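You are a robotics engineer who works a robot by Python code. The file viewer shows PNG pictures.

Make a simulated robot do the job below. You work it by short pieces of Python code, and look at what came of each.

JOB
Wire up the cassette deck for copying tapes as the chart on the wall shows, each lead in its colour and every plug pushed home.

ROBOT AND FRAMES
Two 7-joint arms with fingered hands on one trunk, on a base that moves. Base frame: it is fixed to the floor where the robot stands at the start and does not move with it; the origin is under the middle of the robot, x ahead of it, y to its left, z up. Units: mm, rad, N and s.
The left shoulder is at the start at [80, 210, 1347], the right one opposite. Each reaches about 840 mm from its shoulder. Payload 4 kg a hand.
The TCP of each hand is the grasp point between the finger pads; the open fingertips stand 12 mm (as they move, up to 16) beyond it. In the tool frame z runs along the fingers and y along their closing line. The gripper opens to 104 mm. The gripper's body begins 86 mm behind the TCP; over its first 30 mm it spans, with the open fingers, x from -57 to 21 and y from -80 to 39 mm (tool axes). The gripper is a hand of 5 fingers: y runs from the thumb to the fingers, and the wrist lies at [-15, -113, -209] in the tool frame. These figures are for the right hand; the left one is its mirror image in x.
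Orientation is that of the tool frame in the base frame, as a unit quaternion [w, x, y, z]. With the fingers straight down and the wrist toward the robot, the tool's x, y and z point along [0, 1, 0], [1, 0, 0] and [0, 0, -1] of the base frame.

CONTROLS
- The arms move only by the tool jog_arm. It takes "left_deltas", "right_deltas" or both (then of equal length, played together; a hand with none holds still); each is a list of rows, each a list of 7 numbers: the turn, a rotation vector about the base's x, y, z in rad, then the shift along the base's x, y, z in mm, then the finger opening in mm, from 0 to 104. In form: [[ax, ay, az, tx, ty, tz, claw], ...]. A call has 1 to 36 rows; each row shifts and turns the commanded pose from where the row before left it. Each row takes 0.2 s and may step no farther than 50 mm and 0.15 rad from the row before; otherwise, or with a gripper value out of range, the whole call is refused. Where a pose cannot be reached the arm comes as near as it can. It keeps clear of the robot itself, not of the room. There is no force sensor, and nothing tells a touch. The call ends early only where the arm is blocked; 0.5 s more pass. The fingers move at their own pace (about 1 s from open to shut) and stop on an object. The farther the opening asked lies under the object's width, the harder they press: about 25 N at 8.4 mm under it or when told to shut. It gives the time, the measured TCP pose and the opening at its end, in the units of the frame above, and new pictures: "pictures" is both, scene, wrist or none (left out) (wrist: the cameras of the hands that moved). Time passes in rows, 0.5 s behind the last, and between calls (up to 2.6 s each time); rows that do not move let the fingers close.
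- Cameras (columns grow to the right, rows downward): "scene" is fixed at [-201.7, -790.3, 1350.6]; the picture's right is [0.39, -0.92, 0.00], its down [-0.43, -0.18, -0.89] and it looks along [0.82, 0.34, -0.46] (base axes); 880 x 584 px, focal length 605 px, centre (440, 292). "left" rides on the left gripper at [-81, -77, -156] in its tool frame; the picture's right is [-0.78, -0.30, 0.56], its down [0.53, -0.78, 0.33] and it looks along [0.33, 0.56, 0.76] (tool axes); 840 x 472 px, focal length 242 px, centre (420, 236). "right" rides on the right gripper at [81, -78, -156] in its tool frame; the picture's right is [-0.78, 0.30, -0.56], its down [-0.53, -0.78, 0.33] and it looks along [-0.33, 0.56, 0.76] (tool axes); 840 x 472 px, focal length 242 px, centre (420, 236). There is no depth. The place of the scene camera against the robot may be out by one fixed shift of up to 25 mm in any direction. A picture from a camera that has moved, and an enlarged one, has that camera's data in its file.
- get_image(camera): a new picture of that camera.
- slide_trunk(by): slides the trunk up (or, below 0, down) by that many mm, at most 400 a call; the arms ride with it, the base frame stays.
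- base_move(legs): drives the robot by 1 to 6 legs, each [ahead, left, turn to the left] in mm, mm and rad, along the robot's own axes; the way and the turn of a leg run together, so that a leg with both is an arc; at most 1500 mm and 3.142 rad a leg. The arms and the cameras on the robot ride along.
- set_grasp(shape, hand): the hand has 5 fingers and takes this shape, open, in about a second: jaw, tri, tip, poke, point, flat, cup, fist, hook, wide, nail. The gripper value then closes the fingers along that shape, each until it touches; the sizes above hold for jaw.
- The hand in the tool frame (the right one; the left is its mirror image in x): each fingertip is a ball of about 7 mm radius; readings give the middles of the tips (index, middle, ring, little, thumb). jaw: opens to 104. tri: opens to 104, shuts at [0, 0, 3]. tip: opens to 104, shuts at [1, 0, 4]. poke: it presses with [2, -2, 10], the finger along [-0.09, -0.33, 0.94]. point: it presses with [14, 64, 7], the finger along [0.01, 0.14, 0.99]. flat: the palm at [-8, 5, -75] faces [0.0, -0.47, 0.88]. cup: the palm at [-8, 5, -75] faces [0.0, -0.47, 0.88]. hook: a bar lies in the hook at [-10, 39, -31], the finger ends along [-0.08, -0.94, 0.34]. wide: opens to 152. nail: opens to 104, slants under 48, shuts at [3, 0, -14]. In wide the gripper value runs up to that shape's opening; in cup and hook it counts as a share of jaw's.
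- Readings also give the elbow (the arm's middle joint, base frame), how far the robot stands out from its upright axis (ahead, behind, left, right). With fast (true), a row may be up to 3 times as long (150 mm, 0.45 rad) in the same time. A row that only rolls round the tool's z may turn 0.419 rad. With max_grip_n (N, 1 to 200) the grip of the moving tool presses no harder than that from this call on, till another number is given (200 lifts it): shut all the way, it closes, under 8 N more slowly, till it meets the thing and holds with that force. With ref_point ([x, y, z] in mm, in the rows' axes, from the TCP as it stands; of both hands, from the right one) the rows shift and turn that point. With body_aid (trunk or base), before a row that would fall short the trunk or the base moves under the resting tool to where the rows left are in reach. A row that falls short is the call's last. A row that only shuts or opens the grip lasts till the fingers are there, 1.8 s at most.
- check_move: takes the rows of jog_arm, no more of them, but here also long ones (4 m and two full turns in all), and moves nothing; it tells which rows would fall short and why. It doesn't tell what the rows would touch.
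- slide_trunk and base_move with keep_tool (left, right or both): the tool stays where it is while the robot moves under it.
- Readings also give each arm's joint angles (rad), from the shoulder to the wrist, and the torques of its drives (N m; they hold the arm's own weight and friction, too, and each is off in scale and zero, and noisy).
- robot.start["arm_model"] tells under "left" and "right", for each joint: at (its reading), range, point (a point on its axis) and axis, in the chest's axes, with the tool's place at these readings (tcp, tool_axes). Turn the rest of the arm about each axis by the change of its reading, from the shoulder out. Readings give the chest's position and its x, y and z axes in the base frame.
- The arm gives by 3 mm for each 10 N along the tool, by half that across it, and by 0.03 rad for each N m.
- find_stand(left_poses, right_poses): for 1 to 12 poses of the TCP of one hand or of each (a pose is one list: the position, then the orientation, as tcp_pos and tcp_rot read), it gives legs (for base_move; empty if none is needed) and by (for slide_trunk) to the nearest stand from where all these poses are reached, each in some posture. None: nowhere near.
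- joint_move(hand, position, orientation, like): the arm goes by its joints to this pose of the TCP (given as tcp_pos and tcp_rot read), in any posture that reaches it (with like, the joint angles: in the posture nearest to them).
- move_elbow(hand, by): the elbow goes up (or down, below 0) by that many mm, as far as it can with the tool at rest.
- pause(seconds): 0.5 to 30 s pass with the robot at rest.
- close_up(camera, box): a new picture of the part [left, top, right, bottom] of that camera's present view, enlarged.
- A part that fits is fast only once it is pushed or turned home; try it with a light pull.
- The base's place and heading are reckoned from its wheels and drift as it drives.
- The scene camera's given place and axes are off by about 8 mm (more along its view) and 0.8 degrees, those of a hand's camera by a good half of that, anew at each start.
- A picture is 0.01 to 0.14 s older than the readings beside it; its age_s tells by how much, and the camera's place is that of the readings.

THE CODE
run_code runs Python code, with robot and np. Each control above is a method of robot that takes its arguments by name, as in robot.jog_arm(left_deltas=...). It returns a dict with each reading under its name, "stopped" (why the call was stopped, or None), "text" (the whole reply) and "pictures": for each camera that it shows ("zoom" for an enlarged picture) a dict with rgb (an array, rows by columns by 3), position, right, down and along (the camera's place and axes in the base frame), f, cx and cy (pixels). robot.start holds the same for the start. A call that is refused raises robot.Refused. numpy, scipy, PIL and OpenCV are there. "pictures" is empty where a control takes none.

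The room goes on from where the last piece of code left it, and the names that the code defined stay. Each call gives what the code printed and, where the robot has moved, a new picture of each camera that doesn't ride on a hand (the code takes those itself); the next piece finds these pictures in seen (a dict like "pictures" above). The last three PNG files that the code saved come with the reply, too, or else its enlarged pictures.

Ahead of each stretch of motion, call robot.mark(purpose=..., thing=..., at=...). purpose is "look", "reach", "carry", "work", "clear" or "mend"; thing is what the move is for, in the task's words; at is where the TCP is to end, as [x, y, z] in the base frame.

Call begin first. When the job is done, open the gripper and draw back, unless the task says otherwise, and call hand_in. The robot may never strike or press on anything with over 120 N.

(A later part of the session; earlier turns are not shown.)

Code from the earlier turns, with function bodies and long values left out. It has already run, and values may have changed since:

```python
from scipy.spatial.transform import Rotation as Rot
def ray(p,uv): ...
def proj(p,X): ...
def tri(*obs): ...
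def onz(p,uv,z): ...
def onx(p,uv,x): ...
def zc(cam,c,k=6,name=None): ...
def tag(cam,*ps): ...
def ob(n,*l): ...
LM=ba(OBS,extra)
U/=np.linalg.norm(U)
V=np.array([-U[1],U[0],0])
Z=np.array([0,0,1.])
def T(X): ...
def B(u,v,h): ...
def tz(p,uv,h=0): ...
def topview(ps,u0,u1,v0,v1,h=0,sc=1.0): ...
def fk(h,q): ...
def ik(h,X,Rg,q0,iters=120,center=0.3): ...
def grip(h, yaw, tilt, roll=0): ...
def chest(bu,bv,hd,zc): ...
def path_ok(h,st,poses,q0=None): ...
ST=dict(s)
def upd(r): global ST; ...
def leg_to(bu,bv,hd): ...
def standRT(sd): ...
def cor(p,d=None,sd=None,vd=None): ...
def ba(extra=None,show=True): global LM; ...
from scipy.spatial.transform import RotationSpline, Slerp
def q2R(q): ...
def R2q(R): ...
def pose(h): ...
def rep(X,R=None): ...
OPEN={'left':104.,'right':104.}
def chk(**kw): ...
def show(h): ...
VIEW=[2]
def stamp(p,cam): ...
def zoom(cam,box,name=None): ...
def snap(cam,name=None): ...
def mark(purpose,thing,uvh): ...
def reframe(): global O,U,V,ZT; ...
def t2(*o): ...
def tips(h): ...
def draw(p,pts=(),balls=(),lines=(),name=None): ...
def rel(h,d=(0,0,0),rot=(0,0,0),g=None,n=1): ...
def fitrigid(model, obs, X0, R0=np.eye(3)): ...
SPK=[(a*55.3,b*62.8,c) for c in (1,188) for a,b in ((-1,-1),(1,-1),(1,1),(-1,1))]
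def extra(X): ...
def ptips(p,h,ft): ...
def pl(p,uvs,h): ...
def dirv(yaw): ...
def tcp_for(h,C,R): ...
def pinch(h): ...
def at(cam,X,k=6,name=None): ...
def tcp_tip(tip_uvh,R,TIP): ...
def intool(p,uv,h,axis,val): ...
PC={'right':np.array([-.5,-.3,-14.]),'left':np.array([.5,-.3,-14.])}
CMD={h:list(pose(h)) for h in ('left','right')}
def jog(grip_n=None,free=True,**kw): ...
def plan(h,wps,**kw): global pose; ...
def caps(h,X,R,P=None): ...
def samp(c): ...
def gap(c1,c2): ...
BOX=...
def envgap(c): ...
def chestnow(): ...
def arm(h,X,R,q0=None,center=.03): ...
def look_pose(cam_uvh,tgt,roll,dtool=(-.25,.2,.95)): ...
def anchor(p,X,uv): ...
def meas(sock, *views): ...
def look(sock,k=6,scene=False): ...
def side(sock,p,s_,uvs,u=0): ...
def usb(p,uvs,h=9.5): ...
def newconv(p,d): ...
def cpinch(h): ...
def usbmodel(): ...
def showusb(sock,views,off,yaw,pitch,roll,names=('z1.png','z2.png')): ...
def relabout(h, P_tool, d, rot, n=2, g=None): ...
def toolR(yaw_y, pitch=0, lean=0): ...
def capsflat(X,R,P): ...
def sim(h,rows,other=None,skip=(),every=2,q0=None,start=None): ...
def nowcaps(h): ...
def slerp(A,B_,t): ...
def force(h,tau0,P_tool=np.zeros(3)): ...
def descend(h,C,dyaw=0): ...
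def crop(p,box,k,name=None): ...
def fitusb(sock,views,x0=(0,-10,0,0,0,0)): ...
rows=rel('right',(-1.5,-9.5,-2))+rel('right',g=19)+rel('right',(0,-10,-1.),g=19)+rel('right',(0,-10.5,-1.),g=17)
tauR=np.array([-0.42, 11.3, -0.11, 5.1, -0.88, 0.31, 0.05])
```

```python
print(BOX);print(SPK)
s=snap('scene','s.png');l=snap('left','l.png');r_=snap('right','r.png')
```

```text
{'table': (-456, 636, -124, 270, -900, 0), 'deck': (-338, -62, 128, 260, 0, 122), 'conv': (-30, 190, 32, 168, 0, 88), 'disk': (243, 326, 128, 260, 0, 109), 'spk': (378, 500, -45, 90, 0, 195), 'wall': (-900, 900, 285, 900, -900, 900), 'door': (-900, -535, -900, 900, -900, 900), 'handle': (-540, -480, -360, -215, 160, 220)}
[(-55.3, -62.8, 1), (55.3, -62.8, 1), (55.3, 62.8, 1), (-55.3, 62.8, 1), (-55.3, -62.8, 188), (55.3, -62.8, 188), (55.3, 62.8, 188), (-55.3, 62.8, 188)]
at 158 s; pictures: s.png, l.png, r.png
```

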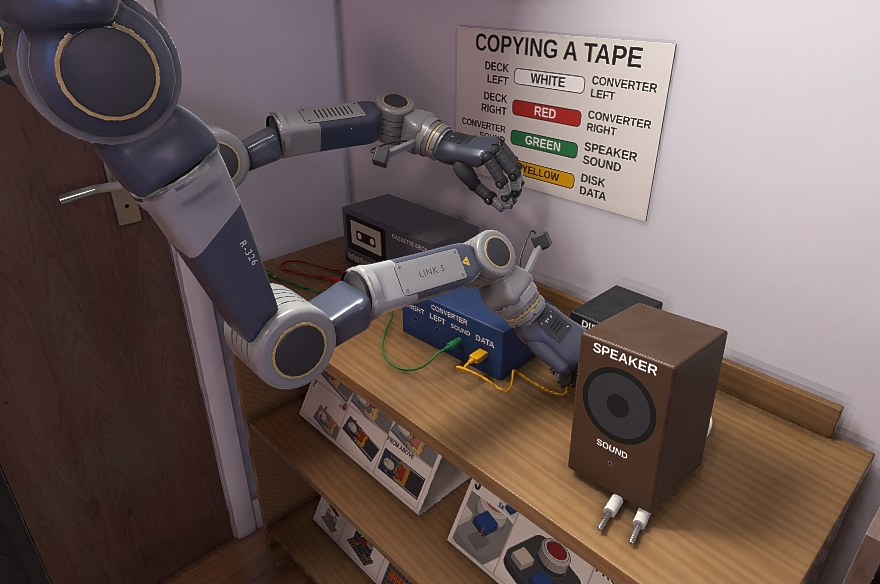

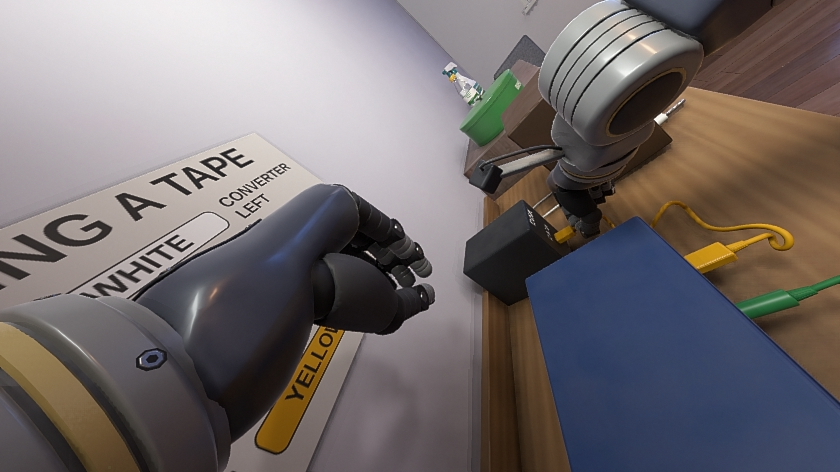

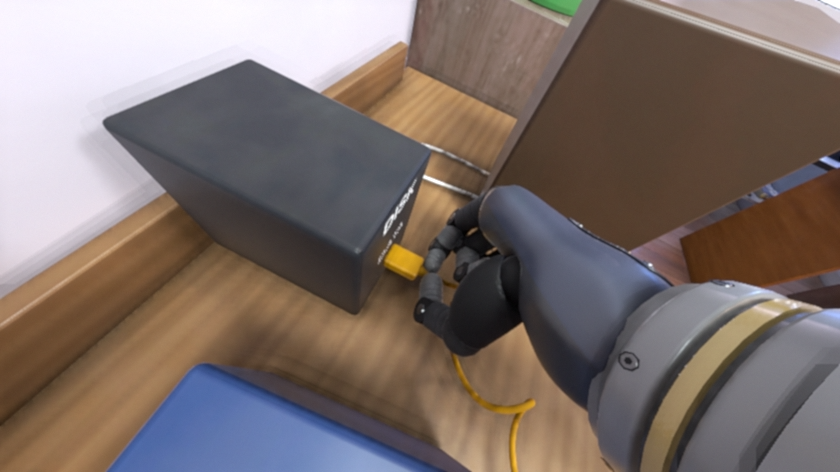

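```python
zs=zoom('scene',[470,290,890-10,562],'z1.png')
print(zs['rgb'].shape,zs['f'],zs['cx'],zs['cy'])
show('right');show('left');print(tips('right'))
print(ST.keys())
```

```text
(584, 880, 3) 1297.9 -64.4 4.4
right tcp [282.2 103.5  23.1] w 0.1 q [0.11, 0.45, -0.06, 1.05, -0.63, -1.12, 1.71] elbow [ 157.2 -300.5  217.7]
left tcp [ 76.7 162.5 228.4] w 2.7 q [-0.3, 0.99, 0.09, 0.62, 1.11, -1.06, -1.58] elbow [-205.2 -191.   314.1]
[[ 547.4 -706.7  840.6]
 [ 522.9 -690.7  878.6]
 [ 506.  -683.8  878.3]
 [ 494.2 -678.3  878.6]
 [ 548.5 -691.9  842.9]]
dict_keys(['stopped', 'text', 'time_s', 'left_tcp_pos', 'left_tcp_rot', 'left_gripper_width', 'left_shape', 'left_fingertips', 'left_joint angles', 'left_joint torques', 'left_elbow', 'right_tcp_pos', 'right_tcp_rot', 'right_gripper_width', 'right_shape', 'right_fingertips', 'right_joint angles', 'right_joint torques', 'right_elbow', 'trunk travel left (down, up)', 'robot x, y, heading', 'stands out', 'chest position', 'chest axes', 'pictures', 'arm_model', "left joints allow a turn about the tool's z of", "right joints allow a turn about the tool's z of"])
at 158 s; pictures: z1.png
```

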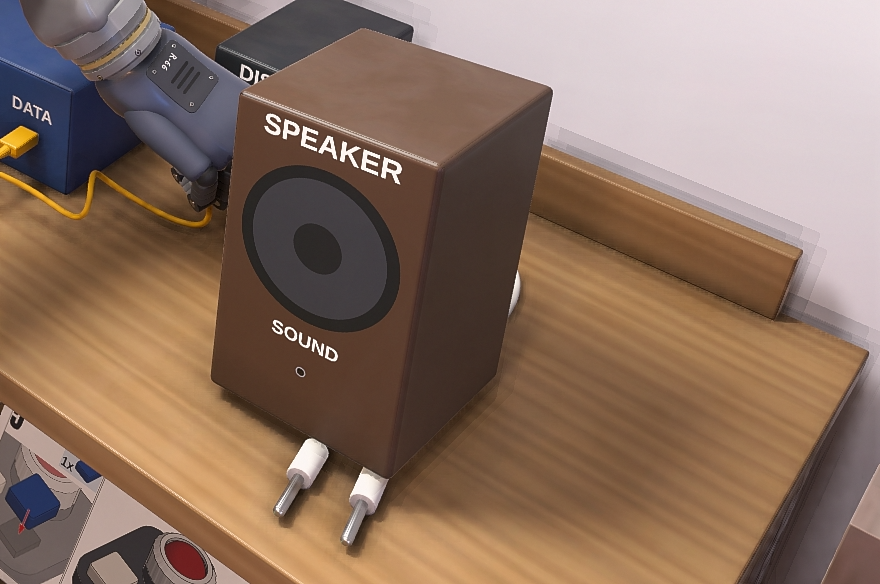

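```python
obs=[(zs,0,(210,381)),(zs,1,(391,480)),(zs,2,(498,373)),(zs,4,(239,93)),(zs,5,(443,167)),(zs,6,(554,88)),(zs,7,(363,27))]
x,P,e=fitrigid(SPK,obs,(438,15,0));print(x[:3],np.degrees(x[3:]),e);print(np.array([T(p) for p in P]))
for uv in [(279,515),(346,543),(312,455),(371,484)]: print('white',tz(zs,uv,7))
for uv in [(208,215),(200,225),(150,203),(95,174),(80,215),(30,190)]: print('yel',tz(zs,uv,2))
print(tz(zs,(520,290),2))
for uv in [(455,345),(490,406),(530,405),(519,425),(514,465)]: print('yel r',tz(r_,uv,2))
print(t2((zs,(95,174)),(r_,(531,404))))
```

```text
[435.4  12.2  12.3] [-3.2 -4.  -0.2] 1.7357322193156781
[[379.8 -50.4  12.8]
 [490.1 -50.5  20.7]
 [490.8  74.9  13.7]
 [380.5  75.    5.9]
 [366.6 -40.  199.1]
 [477.  -40.2 206.9]
 [477.6  85.2 200. ]
 [367.3  85.4 192.2]]
white [457.  -99.7   7. ]
white [490.4 -90.2   7. ]
white [446.9 -51.5   7. ]
white [479.7 -46.4   7. ]
yel [275.6  92.9   2. ]
yel [278.6  79.4   2. ]
yel [238.8  74.5   2. ]
yel [188.8  73.7   2. ]
yel [213.7  27.5   2. ]
yel [169.4  24.1   2. ]
[462.9 173.7   2. ]
yel r [254.6  53.9   2. ]
yel r [227.8  16.3   2. ]
yel r [241.2 -13.4   2. ]
yel r [225.8  -7.1   2. ]
yel r [203.4  -7.6   2. ]
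(array([231.6,  17.3,  50.9]), [0.1, 0.1])
at 158 s; pictures: none, as the robot has not moved
```

```python
E=[(0,1),(1,2),(2,3),(3,0),(4,5),(5,6),(6,7),(7,4),(0,4),(1,5),(2,6),(3,7)]
draw(r_,lines=[(P[a],P[b]) for a,b in E],name='r.png')
draw(zs,lines=[(P[a],P[b]) for a,b in E],name='z1.png')
zl=zoom('left',[470,40,740,200]);draw(zl,lines=[(P[a],P[b]) for a,b in E],name='z2.png');
print(ST['text'])
```

```text
time_s: 157.5
left_tcp_pos: [690.0, -529.4, 1032.7]
left_tcp_rot: [0.298, 0.945, -0.11, 0.082]
left_gripper_width: 2.7
left_shape: jaw
left_fingertips: [[-6.8, 8.9, 3.8], [11.2, 8.0, 4.8], [27.0, 9.7, -0.2], [43.4, 11.5, -12.2], [-0.4, -10.2, 3.0]]
left_joint angles: [-0.3, 0.988, 0.086, 0.616, 1.108, -1.056, -1.578]
left_joint torques: [0.04, 14.89, 0.77, 6.1, 1.06, 0.1, 0.13]
left_elbow: [475.2, -136.8, 1118.4]
right_tcp_pos: [555.4, -695.6, 827.4]
right_tcp_rot: [0.029, 0.972, -0.14, 0.185]
right_gripper_width: 0.1
right_shape: nail
right_fingertips: [[3.8, 6.0, -12.7], [-8.3, -1.9, -58.4], [-25.3, -3.6, -64.8], [-37.2, -5.4, -69.8], [1.6, -8.4, -16.1]]
right_joint angles: [0.112, 0.45, -0.063, 1.052, -0.63, -1.115, 1.712]
right_joint torques: [-0.57, 9.98, -0.26, 5.14, -0.46, 0.09, -0.11]
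right_elbow: [229.9, -425.2, 1022.0]
right joints allow a turn about the tool's z of: [1.396, -1.047]
trunk travel left (down, up): [-672.0, 168.0]
robot x, y, heading: [134.0, -144.7, -0.396]
stands out: [708.0, 270.0, 290.0, 396.0]
chest position: [140.5, -149.2, 1297.0]
chest axes: [[0.9227, -0.3854, -0.0034], [0.3854, 0.9228, 0.0009], [0.0028, -0.0022, 1.0]]
at 158 s; pictures: r.png, z1.png, z2.png
```

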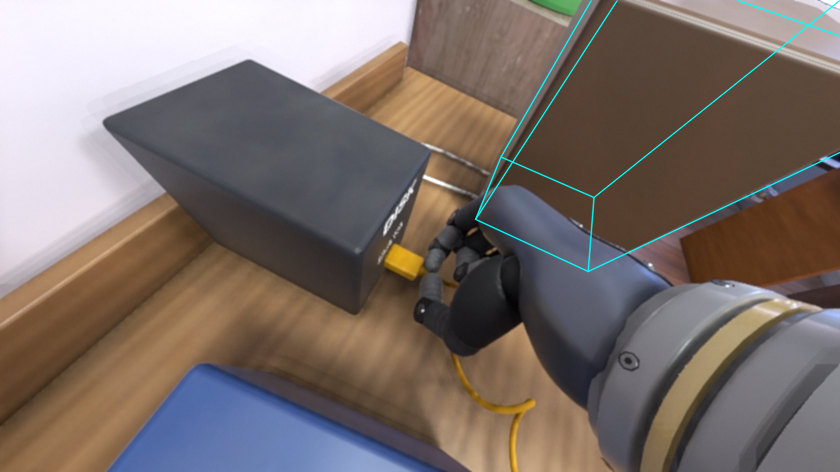

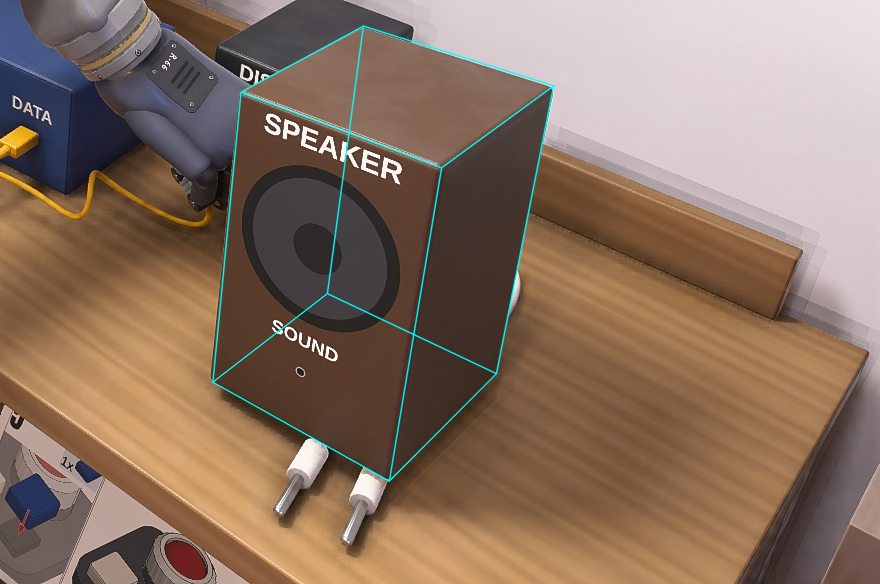

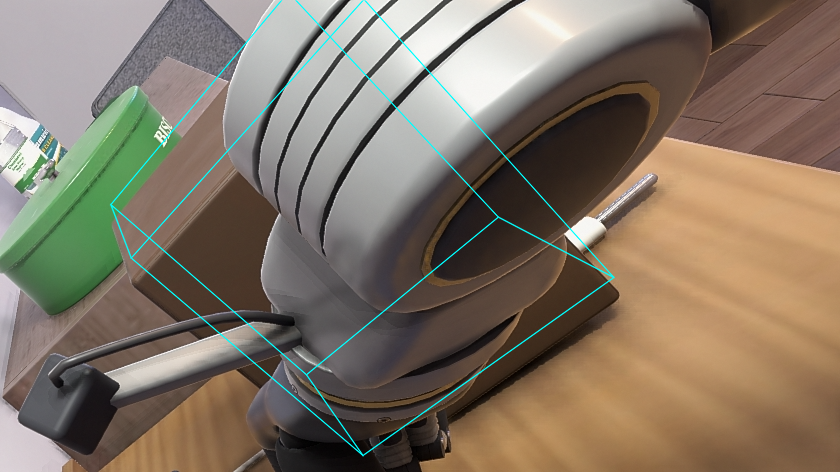

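```python
obs2=obs+[(zl,0,(622,293)),(zl,7,(129,274))]
x,P,e=fitrigid(SPK,obs2,(438,15,0));print(x[:3],np.degrees(x[3:]),e);print(np.array([T(p) for p in P]))
print(t2((zs,(279,515)),(zl,(656,177))))
draw(r_,lines=[(P[a],P[b]) for a,b in E],name='r.png')
draw(zs,lines=[(P[a],P[b]) for a,b in E],name='z1.png')
draw(zl,lines=[(P[a],P[b]) for a,b in E],name='z2.png');
```

```text
[432.8  15.2   7.9] [-3.7 -4.1 -0.2] 6.04266463553476
[[377.2 -47.4   9. ]
 [487.6 -47.4  16.9]
 [488.2  77.9   8.7]
 [377.9  78.    0.9]
 [364.  -35.2 195.2]
 [474.3 -35.2 203. ]
 [475.   90.1 194.9]
 [364.6  90.2 187. ]]
(array([454.7, -98.5,   2.7]), [2.1, 2.1])
at 158 s; pictures: r.png, z1.png, z2.png
```

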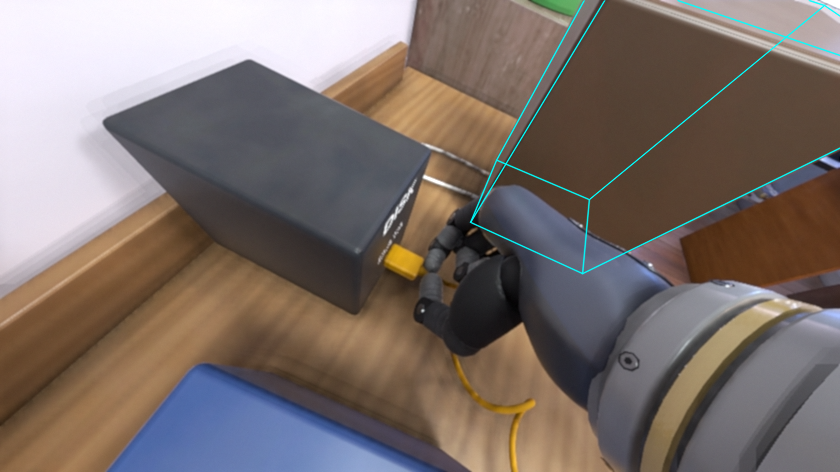

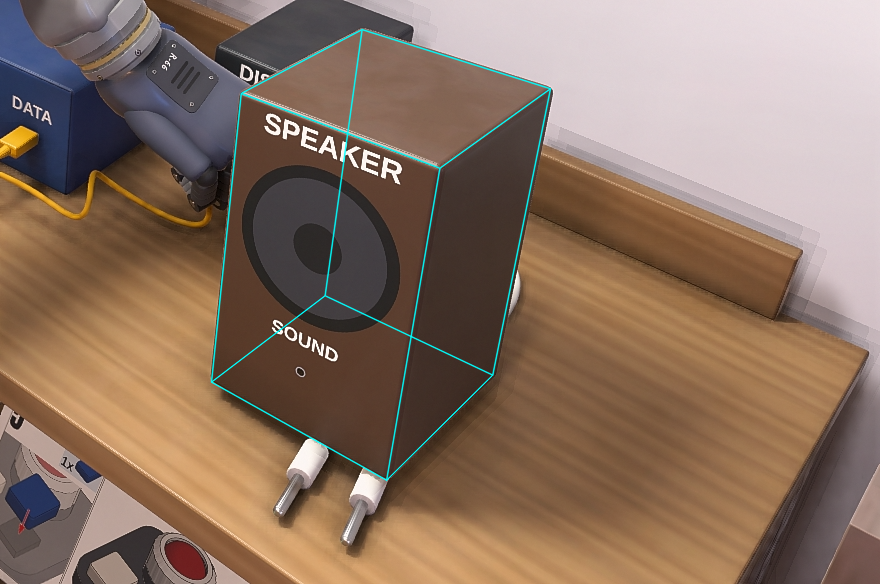

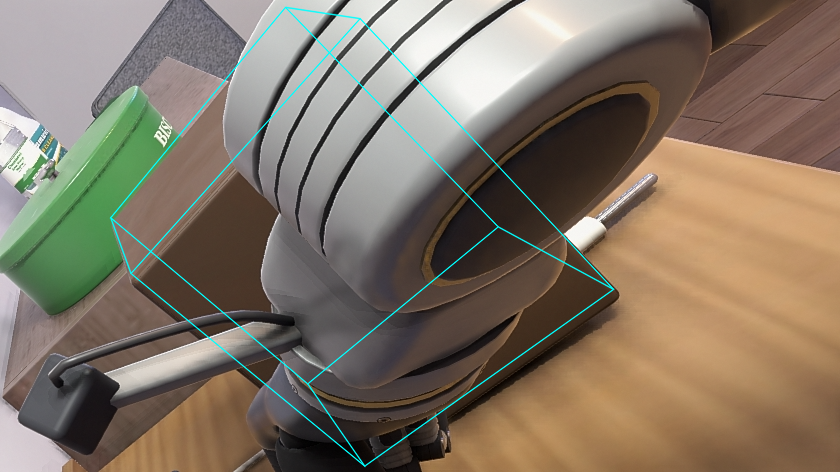

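```python
BOX['spk']=(364,490,-48,92,0,203)
print(T(CMD['right'][0]))
r0=rel('right',g=16)
Rg=grip('right',0,0)
OPEN_=OPEN['right'];OPEN['right']=16
r1=plan('right',[((280,96,60),None,None,.6),((280,80,160),grip('right',4,12),None),((310,55,228),grip('right',0,4),None),((418,29,222),Rg,None)])
OPEN['right']=OPEN_
sim('right',r0+r1,[nowcaps('left')]);chk(right=r0+r1);print(len(r1))
```

```text
[282.5 101.4  23.2]
gaps {'table': -5, 'conv': 26, 'disk': 11, 'spk': -2} other 78 margin 0.14 q [0.35, 0.8, 0.01, 1.27, -0.62, -1.77, 1.0] elbow [ 217.  -223.9  269.6]
every row is in reach
right fingertips at the last pose, as now bent (base frame): [[435.0, -798.0, 1040.0], [427.0, -786.0, 1086.0], [412.0, -777.0, 1092.0], [402.0, -772.0, 1097.0], [439.0, -783.0, 1043.0]]
10
at 158 s; pictures: scene
```

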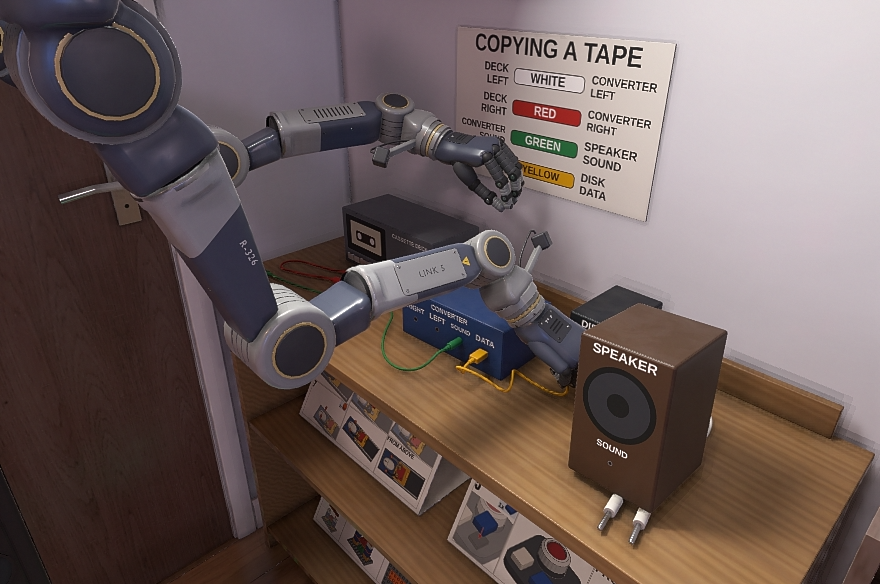

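```python
mark('clear','yellow lead',(280,96,60))
jog(right=r0)
mark('reach','speaker',(418,29,178))
jog(right=r1)
upd(robot.set_grasp(shape='wide',hand='right'));OPEN['right']=152.
VIEW[0]+=1
show('right');print(ST['right_fingertips'])
r_=snap('right','r.png');l=snap('left','l.png')
```

```text
right tcp [281.2 101.   23.2] w 18.0 q [0.11, 0.45, -0.06, 1.06, -0.63, -1.12, 1.71] elbow [ 158.6 -305.4  213.6]
  err [-1.3 -0.4 -0.1] [ 0.1  0.  -0. ] tau [-0.27, 10.99, -0.07, 5.27, -0.86, 0.3, 0.0] t 158.8
right tcp [415.9  28.3 220.9] w 17.5 q [0.35, 0.8, -0.01, 1.28, -0.61, -1.79, 1.0] elbow [ 213.1 -224.9  267.7]
  err [-1.8 -0.6 -1.1] [-0.3  0.1  0.2] tau [-0.6, 13.08, -0.66, 4.29, -0.75, 0.34, 0.07] t 161.3
right tcp [416.   28.9 220.8] w 148.1 q [0.35, 0.8, -0.01, 1.28, -0.61, -1.78, 1.0] elbow [ 213.1 -224.9  267.7]
[[6.4, 80.6, -13.1], [-11.2, 77.5, -10.5], [-29.3, 76.7, -13.2], [-46.8, 69.7, -29.1], [-1.3, -82.0, -14.4]]
at 162 s; pictures: scene, r.png, l.png
```

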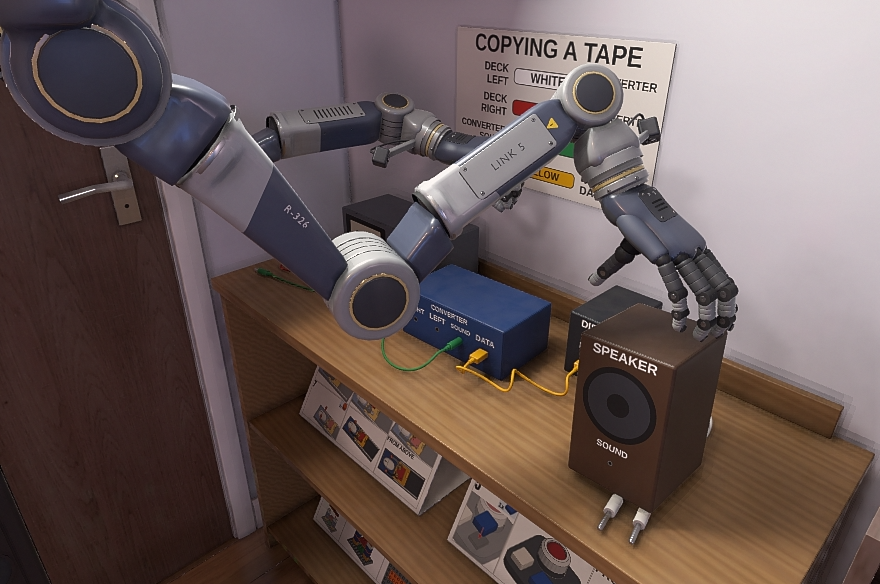

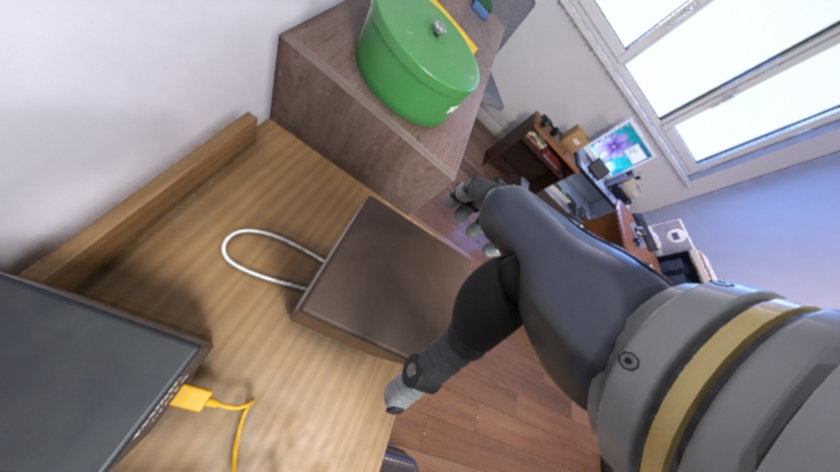

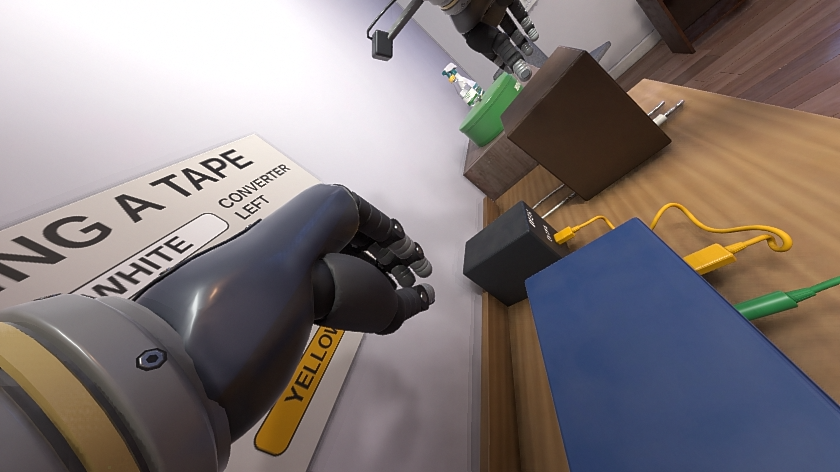

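```python
zl=zoom('left',[480,30,800,260],'z2.png');zr=zoom('right',[130,170,520,472],'z3.png');zs2=zoom('scene',[440,310,620,430],'z1.png')
```

```text
at 162 s; pictures: z2.png, z3.png, z1.png
```

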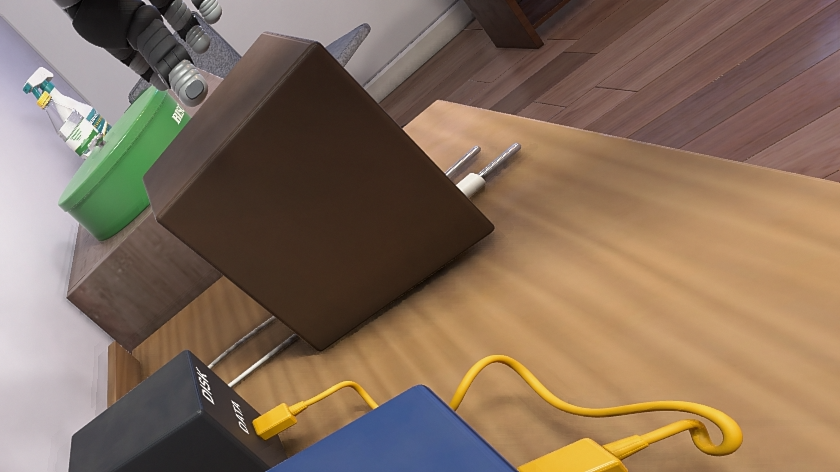

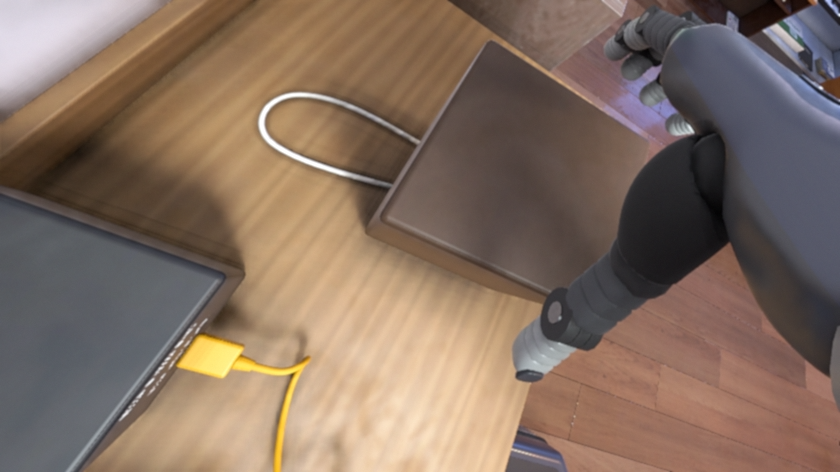

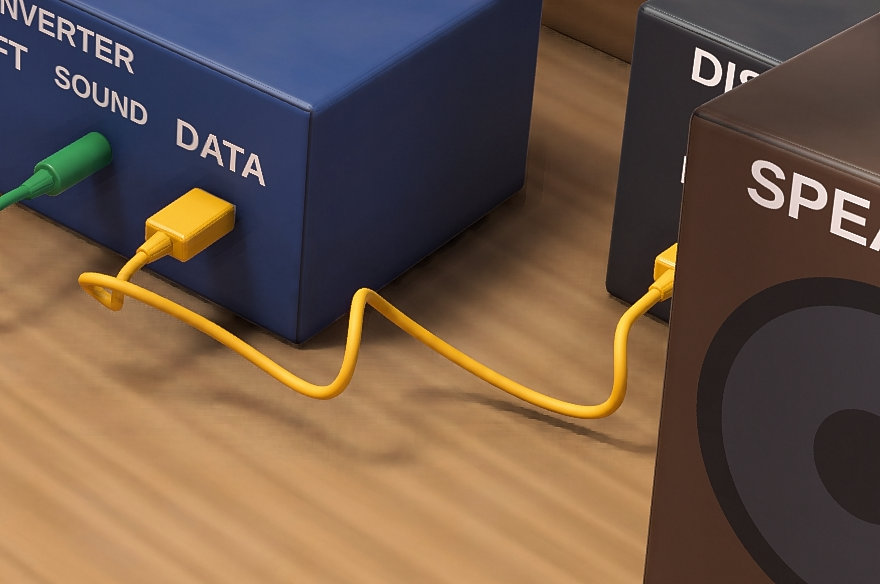

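```python
obs3=obs+[(zl,0,(497,229)),(zl,3,(320,352)),(zl,7,(155,221)),(zl,4,(318,40)),(zl,5,(263,31)),(zl,6,(143,179)),(zr,6,(490,39)),(zr,7,(381,221)),(zr,3,(364,234))]
x,P,e=fitrigid(SPK,obs3,(438,15,0));print(x[:3],np.degrees(x[3:]),e);print(np.array([T(p) for p in P]))
print('tail',t2((zs2,(652,297)),(zl,(307,403)),(zr,(254,366))))
print('bend',t2((zs2,(620,375)),(zl,(357,386)),(zr,(306,360))))
print('bend2',t2((zs2,(622,325)),(zl,(340,384)),(zr,(288,371))))
print('low',t2((zs2,(590,412)),(zr,(290,390))), t2((zs2,(520,395)),(zr,(281,430))))
print('white',t2((zs,(279,515)),(zl,(518,146))),t2((zs,(346,543)),(zl,(478,149))))
print([tz(zr,uv,2) for uv in [(262,120),(300,95),(415,142),(388,185)]])
```

```text
[431.5  16.7   5.3] [-3.9 -4.1  0.1] 6.380485436327439
[[376.2 -46.1   6.5]
 [486.6 -45.6  14.5]
 [486.7  79.7   6.1]
 [376.4  79.2  -1.9]
 [362.7 -33.5 192.6]
 [473.  -33.1 200.6]
 [473.1  92.3 192.1]
 [362.8  91.8 184.2]]
tail (array([279.4,  97.9,  34.7]), [1.4, 1.5, 0.8])
bend (array([287.1,  71. ,  21.7]), [3.1, 3.4, 1.5])
bend2 (array([281.5,  77.6,  34.1]), [2.8, 3.7, 1.4])
low (array([274. ,  70.6,   6.9]), [5.3, 5.3]) (array([253.8,  62.4,   6.8]), [5.3, 5.3])
white (array([454.8, -98. ,   2.7]), [1.7, 1.7]) (array([488.4, -88.5,   2.7]), [1.8, 1.8])
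[array([420.9, 195.6,   2. ]), array([453.4, 187.3,   2. ]), array([465.8,  85.1,   2. ]), array([419.1,  85.2,   2. ])]
at 162 s; pictures: none, as the robot has not moved
```

```python
Rg=grip('right',0,0,-5)
r1=plan('right',[((414,31,175),Rg,None)],v=25)
jog(right=r1,free=False)
show('right');print(ST['right_fingertips'])
tau0=np.array(ST['right_joint torques'])
jog(right=rel('right',g=95),grip_n=200,free=False)
show('right');print(ST['right_fingertips']);print(np.array([T(t) for t in tips('right')]));print(force('right',tau0))
VIEW[0]+=1
zs=zoom('scene',[520,230,800,415],'z1.png');zl=zoom('left',[440,0,700,146],'z2.png');zr=zoom('right',[250,150,560,420],'z3.png')
```

```text
right tcp [410.7  32.4 175.9] w 150.3 q [0.32, 0.69, -0.04, 1.25, -0.67, -1.67, 1.12] elbow [ 204.6 -248.9  246.9]
  err [-3.3  1.4  0.9] [-0.1 -0.1  0.1] tau [-0.17, 12.63, -0.06, 4.55, -0.88, 0.35, -0.01] t 163.3
right tcp [410.7  32.4 175.9] w 150.3 q [0.32, 0.69, -0.04, 1.25, -0.67, -1.67, 1.12] elbow [ 204.6 -248.9  246.9]
[[5.5, 83.1, -14.0], [-11.1, 83.3, -14.1], [-27.0, 83.4, -16.6], [-45.9, 78.2, -38.0], [0.2, -82.7, -15.0]]
right tcp [414.3  29.7 178.8] w 115.1 q [0.32, 0.7, -0.05, 1.25, -0.68, -1.66, 1.13] elbow [ 202.9 -248.1  248.5]
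  err [ 0.3 -1.3  3.8] [ 0.1 -0.6 -0.2] tau [-3.15, 10.6, -0.77, 2.17, 1.01, 0.08, -0.04] t 165.0
right tcp [414.3  29.7 178.8] w 115.1 q [0.32, 0.7, -0.05, 1.25, -0.68, -1.66, 1.13] elbow [ 202.9 -248.1  248.5]
[[5.4, 65.3, -0.7], [-12.0, 63.7, 0.2], [-28.6, 65.1, -2.7], [-42.4, 59.9, -21.1], [1.9, -61.4, 0.9]]
[[479.2  34.8 185.8]
 [477.7  17.4 184.8]
 [478.7   0.8 187.7]
 [471.7 -13.  205.5]
 [353.3  31.8 171.9]]
[-4.9  2.9 -6.1]
at 165 s; pictures: scene, z1.png, z2.png, z3.png
```

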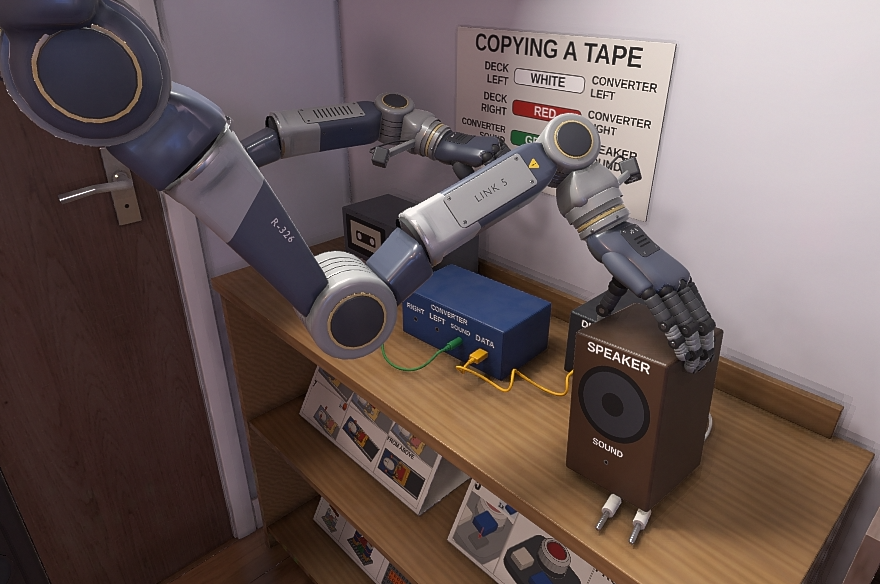

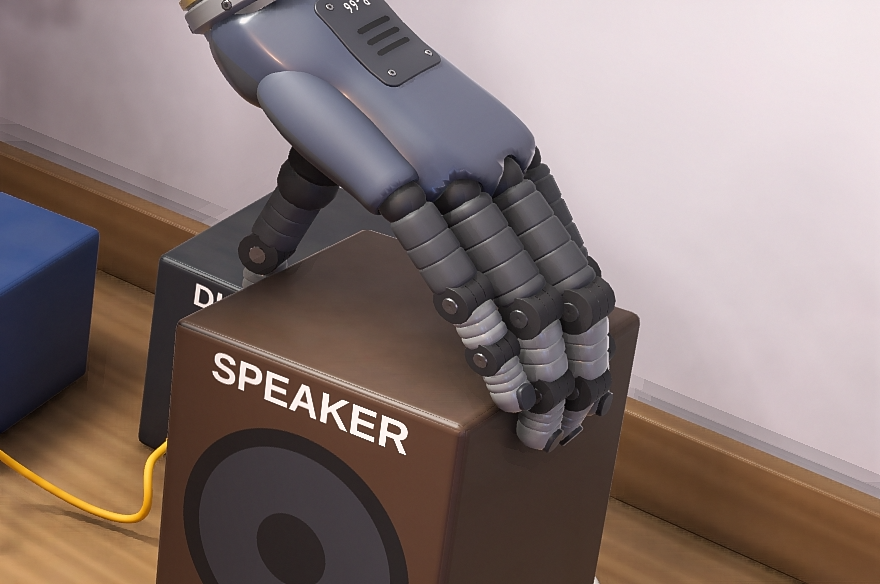

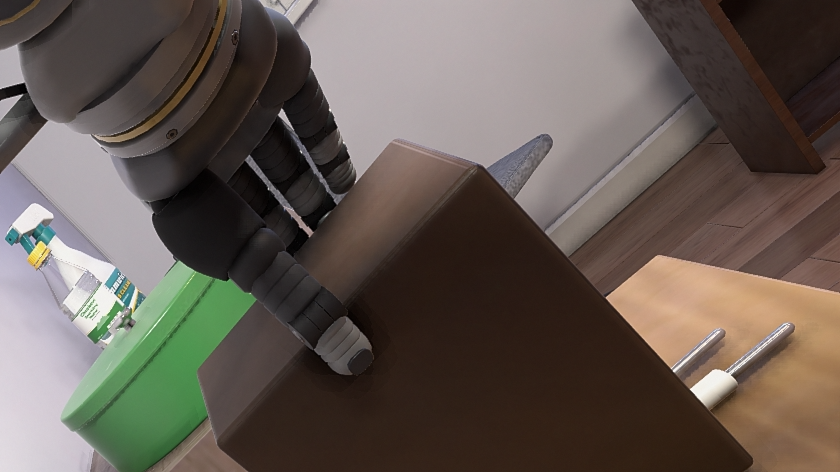

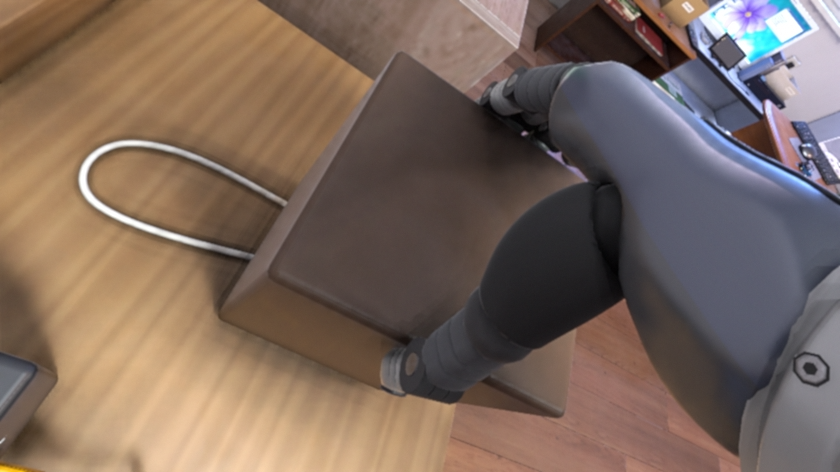

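```python
zs=zoom('scene',[470,290,880,562],'z1.png');zl=zoom('left',[480,30,800,260],'z2.png')
```

```text
at 165 s; pictures: z1.png, z2.png
```

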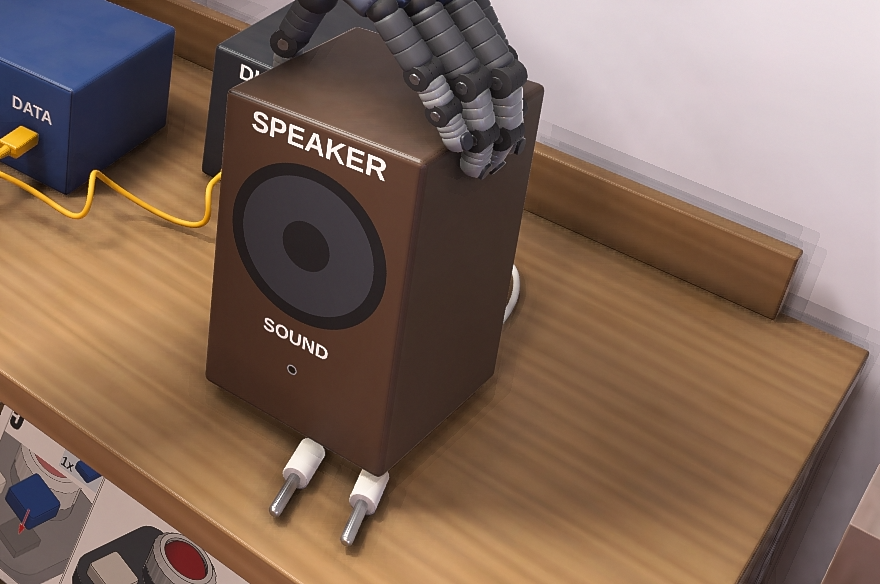

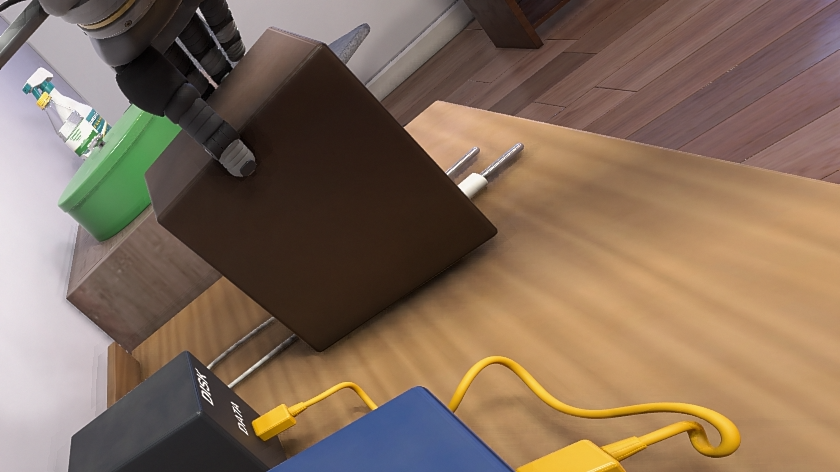

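```python
o4=[(zs,0,(204,377)),(zs,1,(384,477)),(zs,2,(495,376)),(zs,4,(227,91)),(zs,5,(427,163)),(zs,6,(544,84)),(zs,7,(356,27)),(zl,0,(499,233)),(zl,3,(320,354)),(zl,7,(156,222)),(zl,4,(327,42)),(zl,5,(271,26)),(zl,6,(144,175))]
x,P,e=fitrigid(SPK,o4,(438,15,0));print(x[:3],np.degrees(x[3:]),e)
M_=np.array([U,V,Z]).T
Rsp=M_@Rot.from_rotvec(x[3:]).as_matrix()@M_.T
X,R=pose('right');loc=Rsp.T@(X-B(*x[:3]));Rend=Rsp.T@R;Xend=T(B(328,-4,0)+loc);print('tcp end',Xend,'loc',loc@U,loc@V,loc[2])
X0=T(X)
r1=plan('right',[(X0+[0,0,15],None,None,.35),(Xend+[45,4,21],Rend,None,1),(Xend+[3,0,11],Rend,None,1),(Xend+[0,0,-1],Rend,None,.4)],v=45)
print(np.array(r1).round(2));chk(right=r1)
```

```text
[429.2  14.9   4.5] [-3.3 -5.3 -1.3] 6.568317157877614
tcp end [329.1   0.6 175.4] loc 1.051717285475093 4.619859935607834 175.42278228033948
[[ 0.   0.   0.  -0.2  0.   9.2 95. ]
 [ 0.  -0.   0.  -1.2  0.3  9.7 95. ]
 [ 0.1 -0.1  0.  -7.1 42.7  2.5 95. ]
 [ 0.  -0.   0.  11.9 42.9 -8.7 95. ]
 [ 0.   0.   0.   1.7  3.8 -9.3 95. ]
 [ 0.   0.   0.   0.1  0.3 -3.9 95. ]]
every row is in reach
right fingertips at the last pose, as now bent (base frame): [[423.0, -761.0, 981.0], [408.0, -753.0, 978.0], [392.0, -748.0, 980.0], [379.0, -738.0, 998.0], [467.0, -643.0, 979.0]]
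at 165 s; pictures: scene
```

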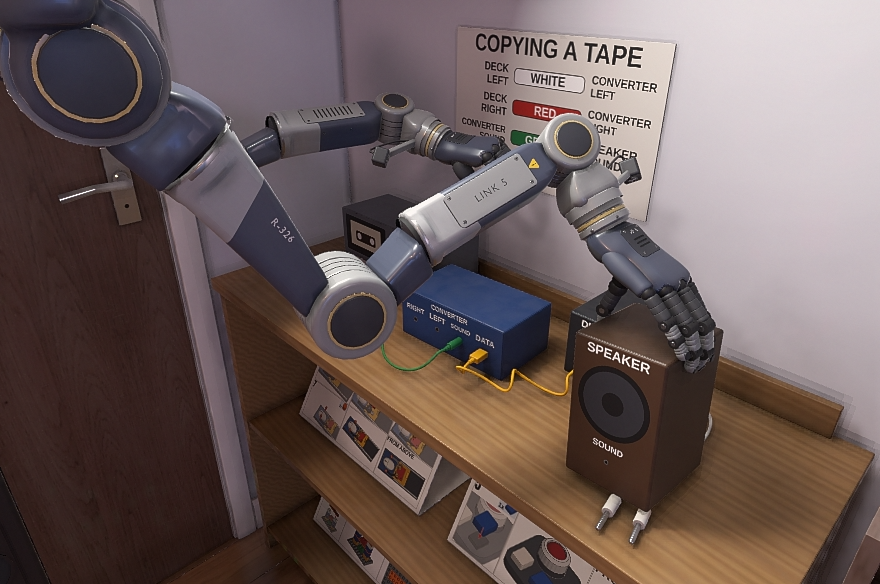

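```python
Rm=Slerp([0,1],Rot.from_matrix([CMD['right'][1],Rend]))(.45).as_matrix()
r1=plan('right',[(X0+[0,0,16],None,None,.4),(X0+[-48,-16,21],Rm,None,1),(Xend+[4,0,13],Rend,None,.85),(Xend+[0,0,-1],Rend,None,.4)],v=45)
print(np.array(r1).round(2))
mark('carry','speaker',Xend)
jog(right=r1,free=False)
show('right');print(ST['right_fingertips']);print(force('right',tau0))
VIEW[0]+=1
zs=zoom('scene',[430,260,800,505],'z1.png');zl=zoom('left',[480,30,800,260],'z2.png')
```

```text
[[  0.    0.    0.   -1.1   0.   10.2  95. ]
 [  0.   -0.    0.   -0.1   2.7  10.8  95. ]
 [  0.   -0.    0.    3.7  46.8   3.8  95. ]
 [  0.   -0.    0.    0.9  36.  -10.3  95. ]
 [  0.   -0.    0.    1.1   4.2 -10.5  95. ]
 [  0.    0.    0.    0.5   0.4  -4.6  95. ]]
right tcp [327.5   4.  176. ] w 111.4 q [0.19, 0.54, -0.04, 1.53, -0.64, -1.82, 1.18] elbow [ 172.5 -280.1  224.9]
  err [-1.5  3.4  1.5] [-0.3  0.1 -0.1] tau [-0.55, 17.51, -1.29, 8.5, -2.46, 1.43, 0.25] t 166.7
right tcp [327.5   4.  176. ] w 111.4 q [0.19, 0.54, -0.04, 1.53, -0.64, -1.82, 1.18] elbow [ 172.5 -280.1  224.9]
[[6.2, 66.4, -1.0], [-10.5, 64.1, 1.9], [-27.4, 64.0, -3.3], [-43.6, 55.7, -17.8], [2.8, -61.5, 0.5]]
[ 0.4  0.3 12.7]
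at 167 s; pictures: scene, z1.png, z2.png
```

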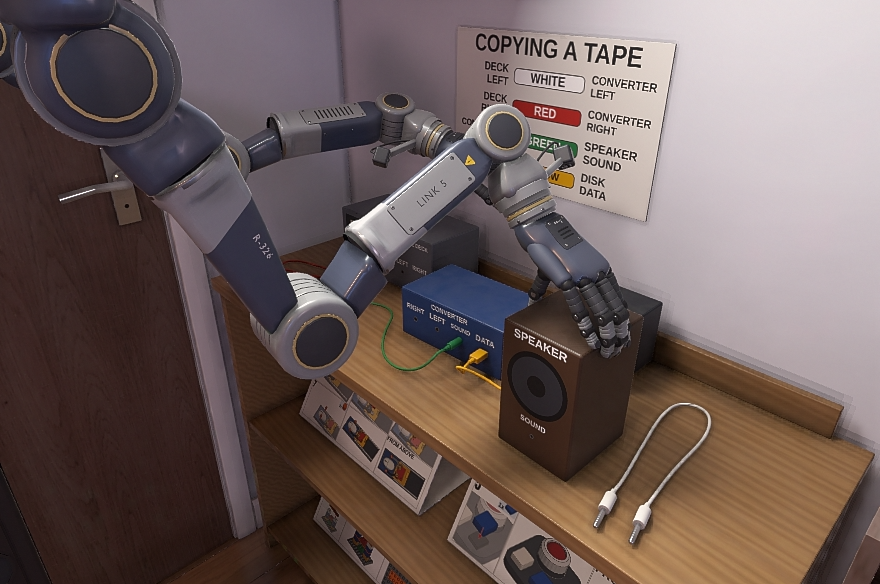

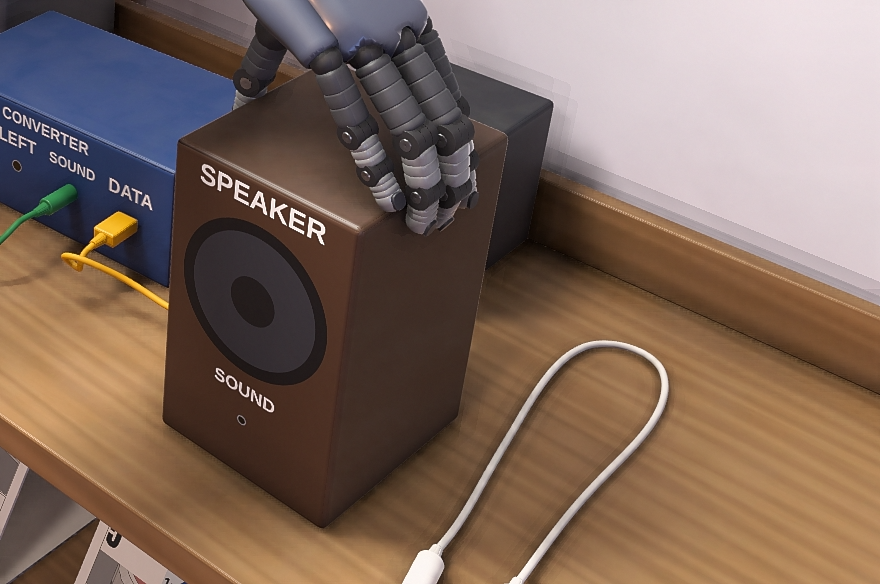

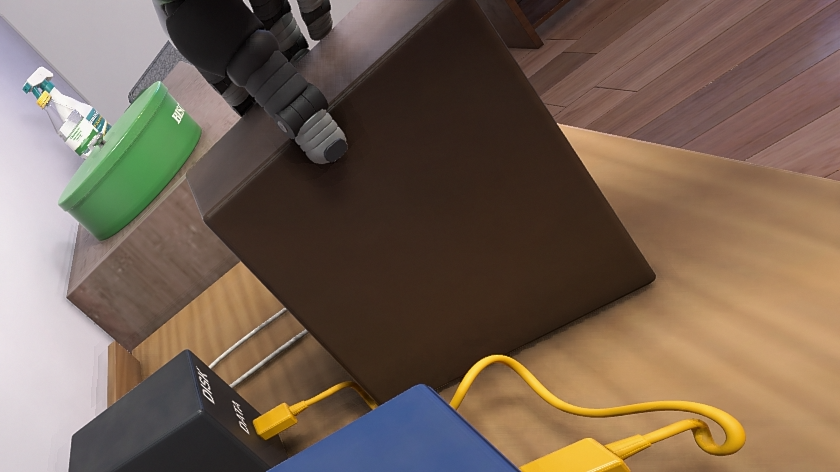

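```python
o5=[(zs,0,(162,420)),(zs,1,(323,529)),(zs,2,(458,417)),(zs,4,(177,139)),(zs,5,(362,232)),(zs,6,(510,137))]
x,P,e=fitrigid(SPK,o5,(328,-4,0));print(x[:3],np.degrees(x[3:]),e)
o5+=[(zl,0,(658,279)),(zl,7,(201,219)),(zl,6,(185,176))]
x,P,e=fitrigid(SPK,o5,(328,-4,0));print(x[:3],np.degrees(x[3:]),e)
print(tz(zs,(241.5,420.5),40))
```

```text
[332.5  -2.    4.8] [ 1.4  0.6 -1.5] 1.2105562929391056
[326.9   0.6  -2.3] [ 0.2  0.6 -0.7] 6.41853398073372
[329.3 -64.7  40. ]
at 167 s; pictures: none, as the robot has not moved
```

```python
jog(right=rel('right',[0,-2,-5]),free=False)
print(force('right',tau0));show('right')
zs=zoom('scene',[430,260,800,505],'z1.png')
zg=zoom('scene',[200,230,400,360],'z2.png')
```

```text
right tcp [328.    4.3 174.2] w 110.5 q [0.19, 0.53, -0.04, 1.53, -0.64, -1.82, 1.18] elbow [ 172.8 -282.   225.5]
  err [-1.1  5.6  4.7] [0. 0. 0.] tau [1.17, 14.17, 0.06, 6.27, -2.32, 0.51, 0.05] t 167.5
[ 2.7 -2.3  5.8]
right tcp [328.    4.3 174.2] w 110.5 q [0.19, 0.53, -0.04, 1.53, -0.64, -1.82, 1.18] elbow [ 172.8 -282.   225.5]
at 168 s; pictures: scene, z1.png, z2.png
```

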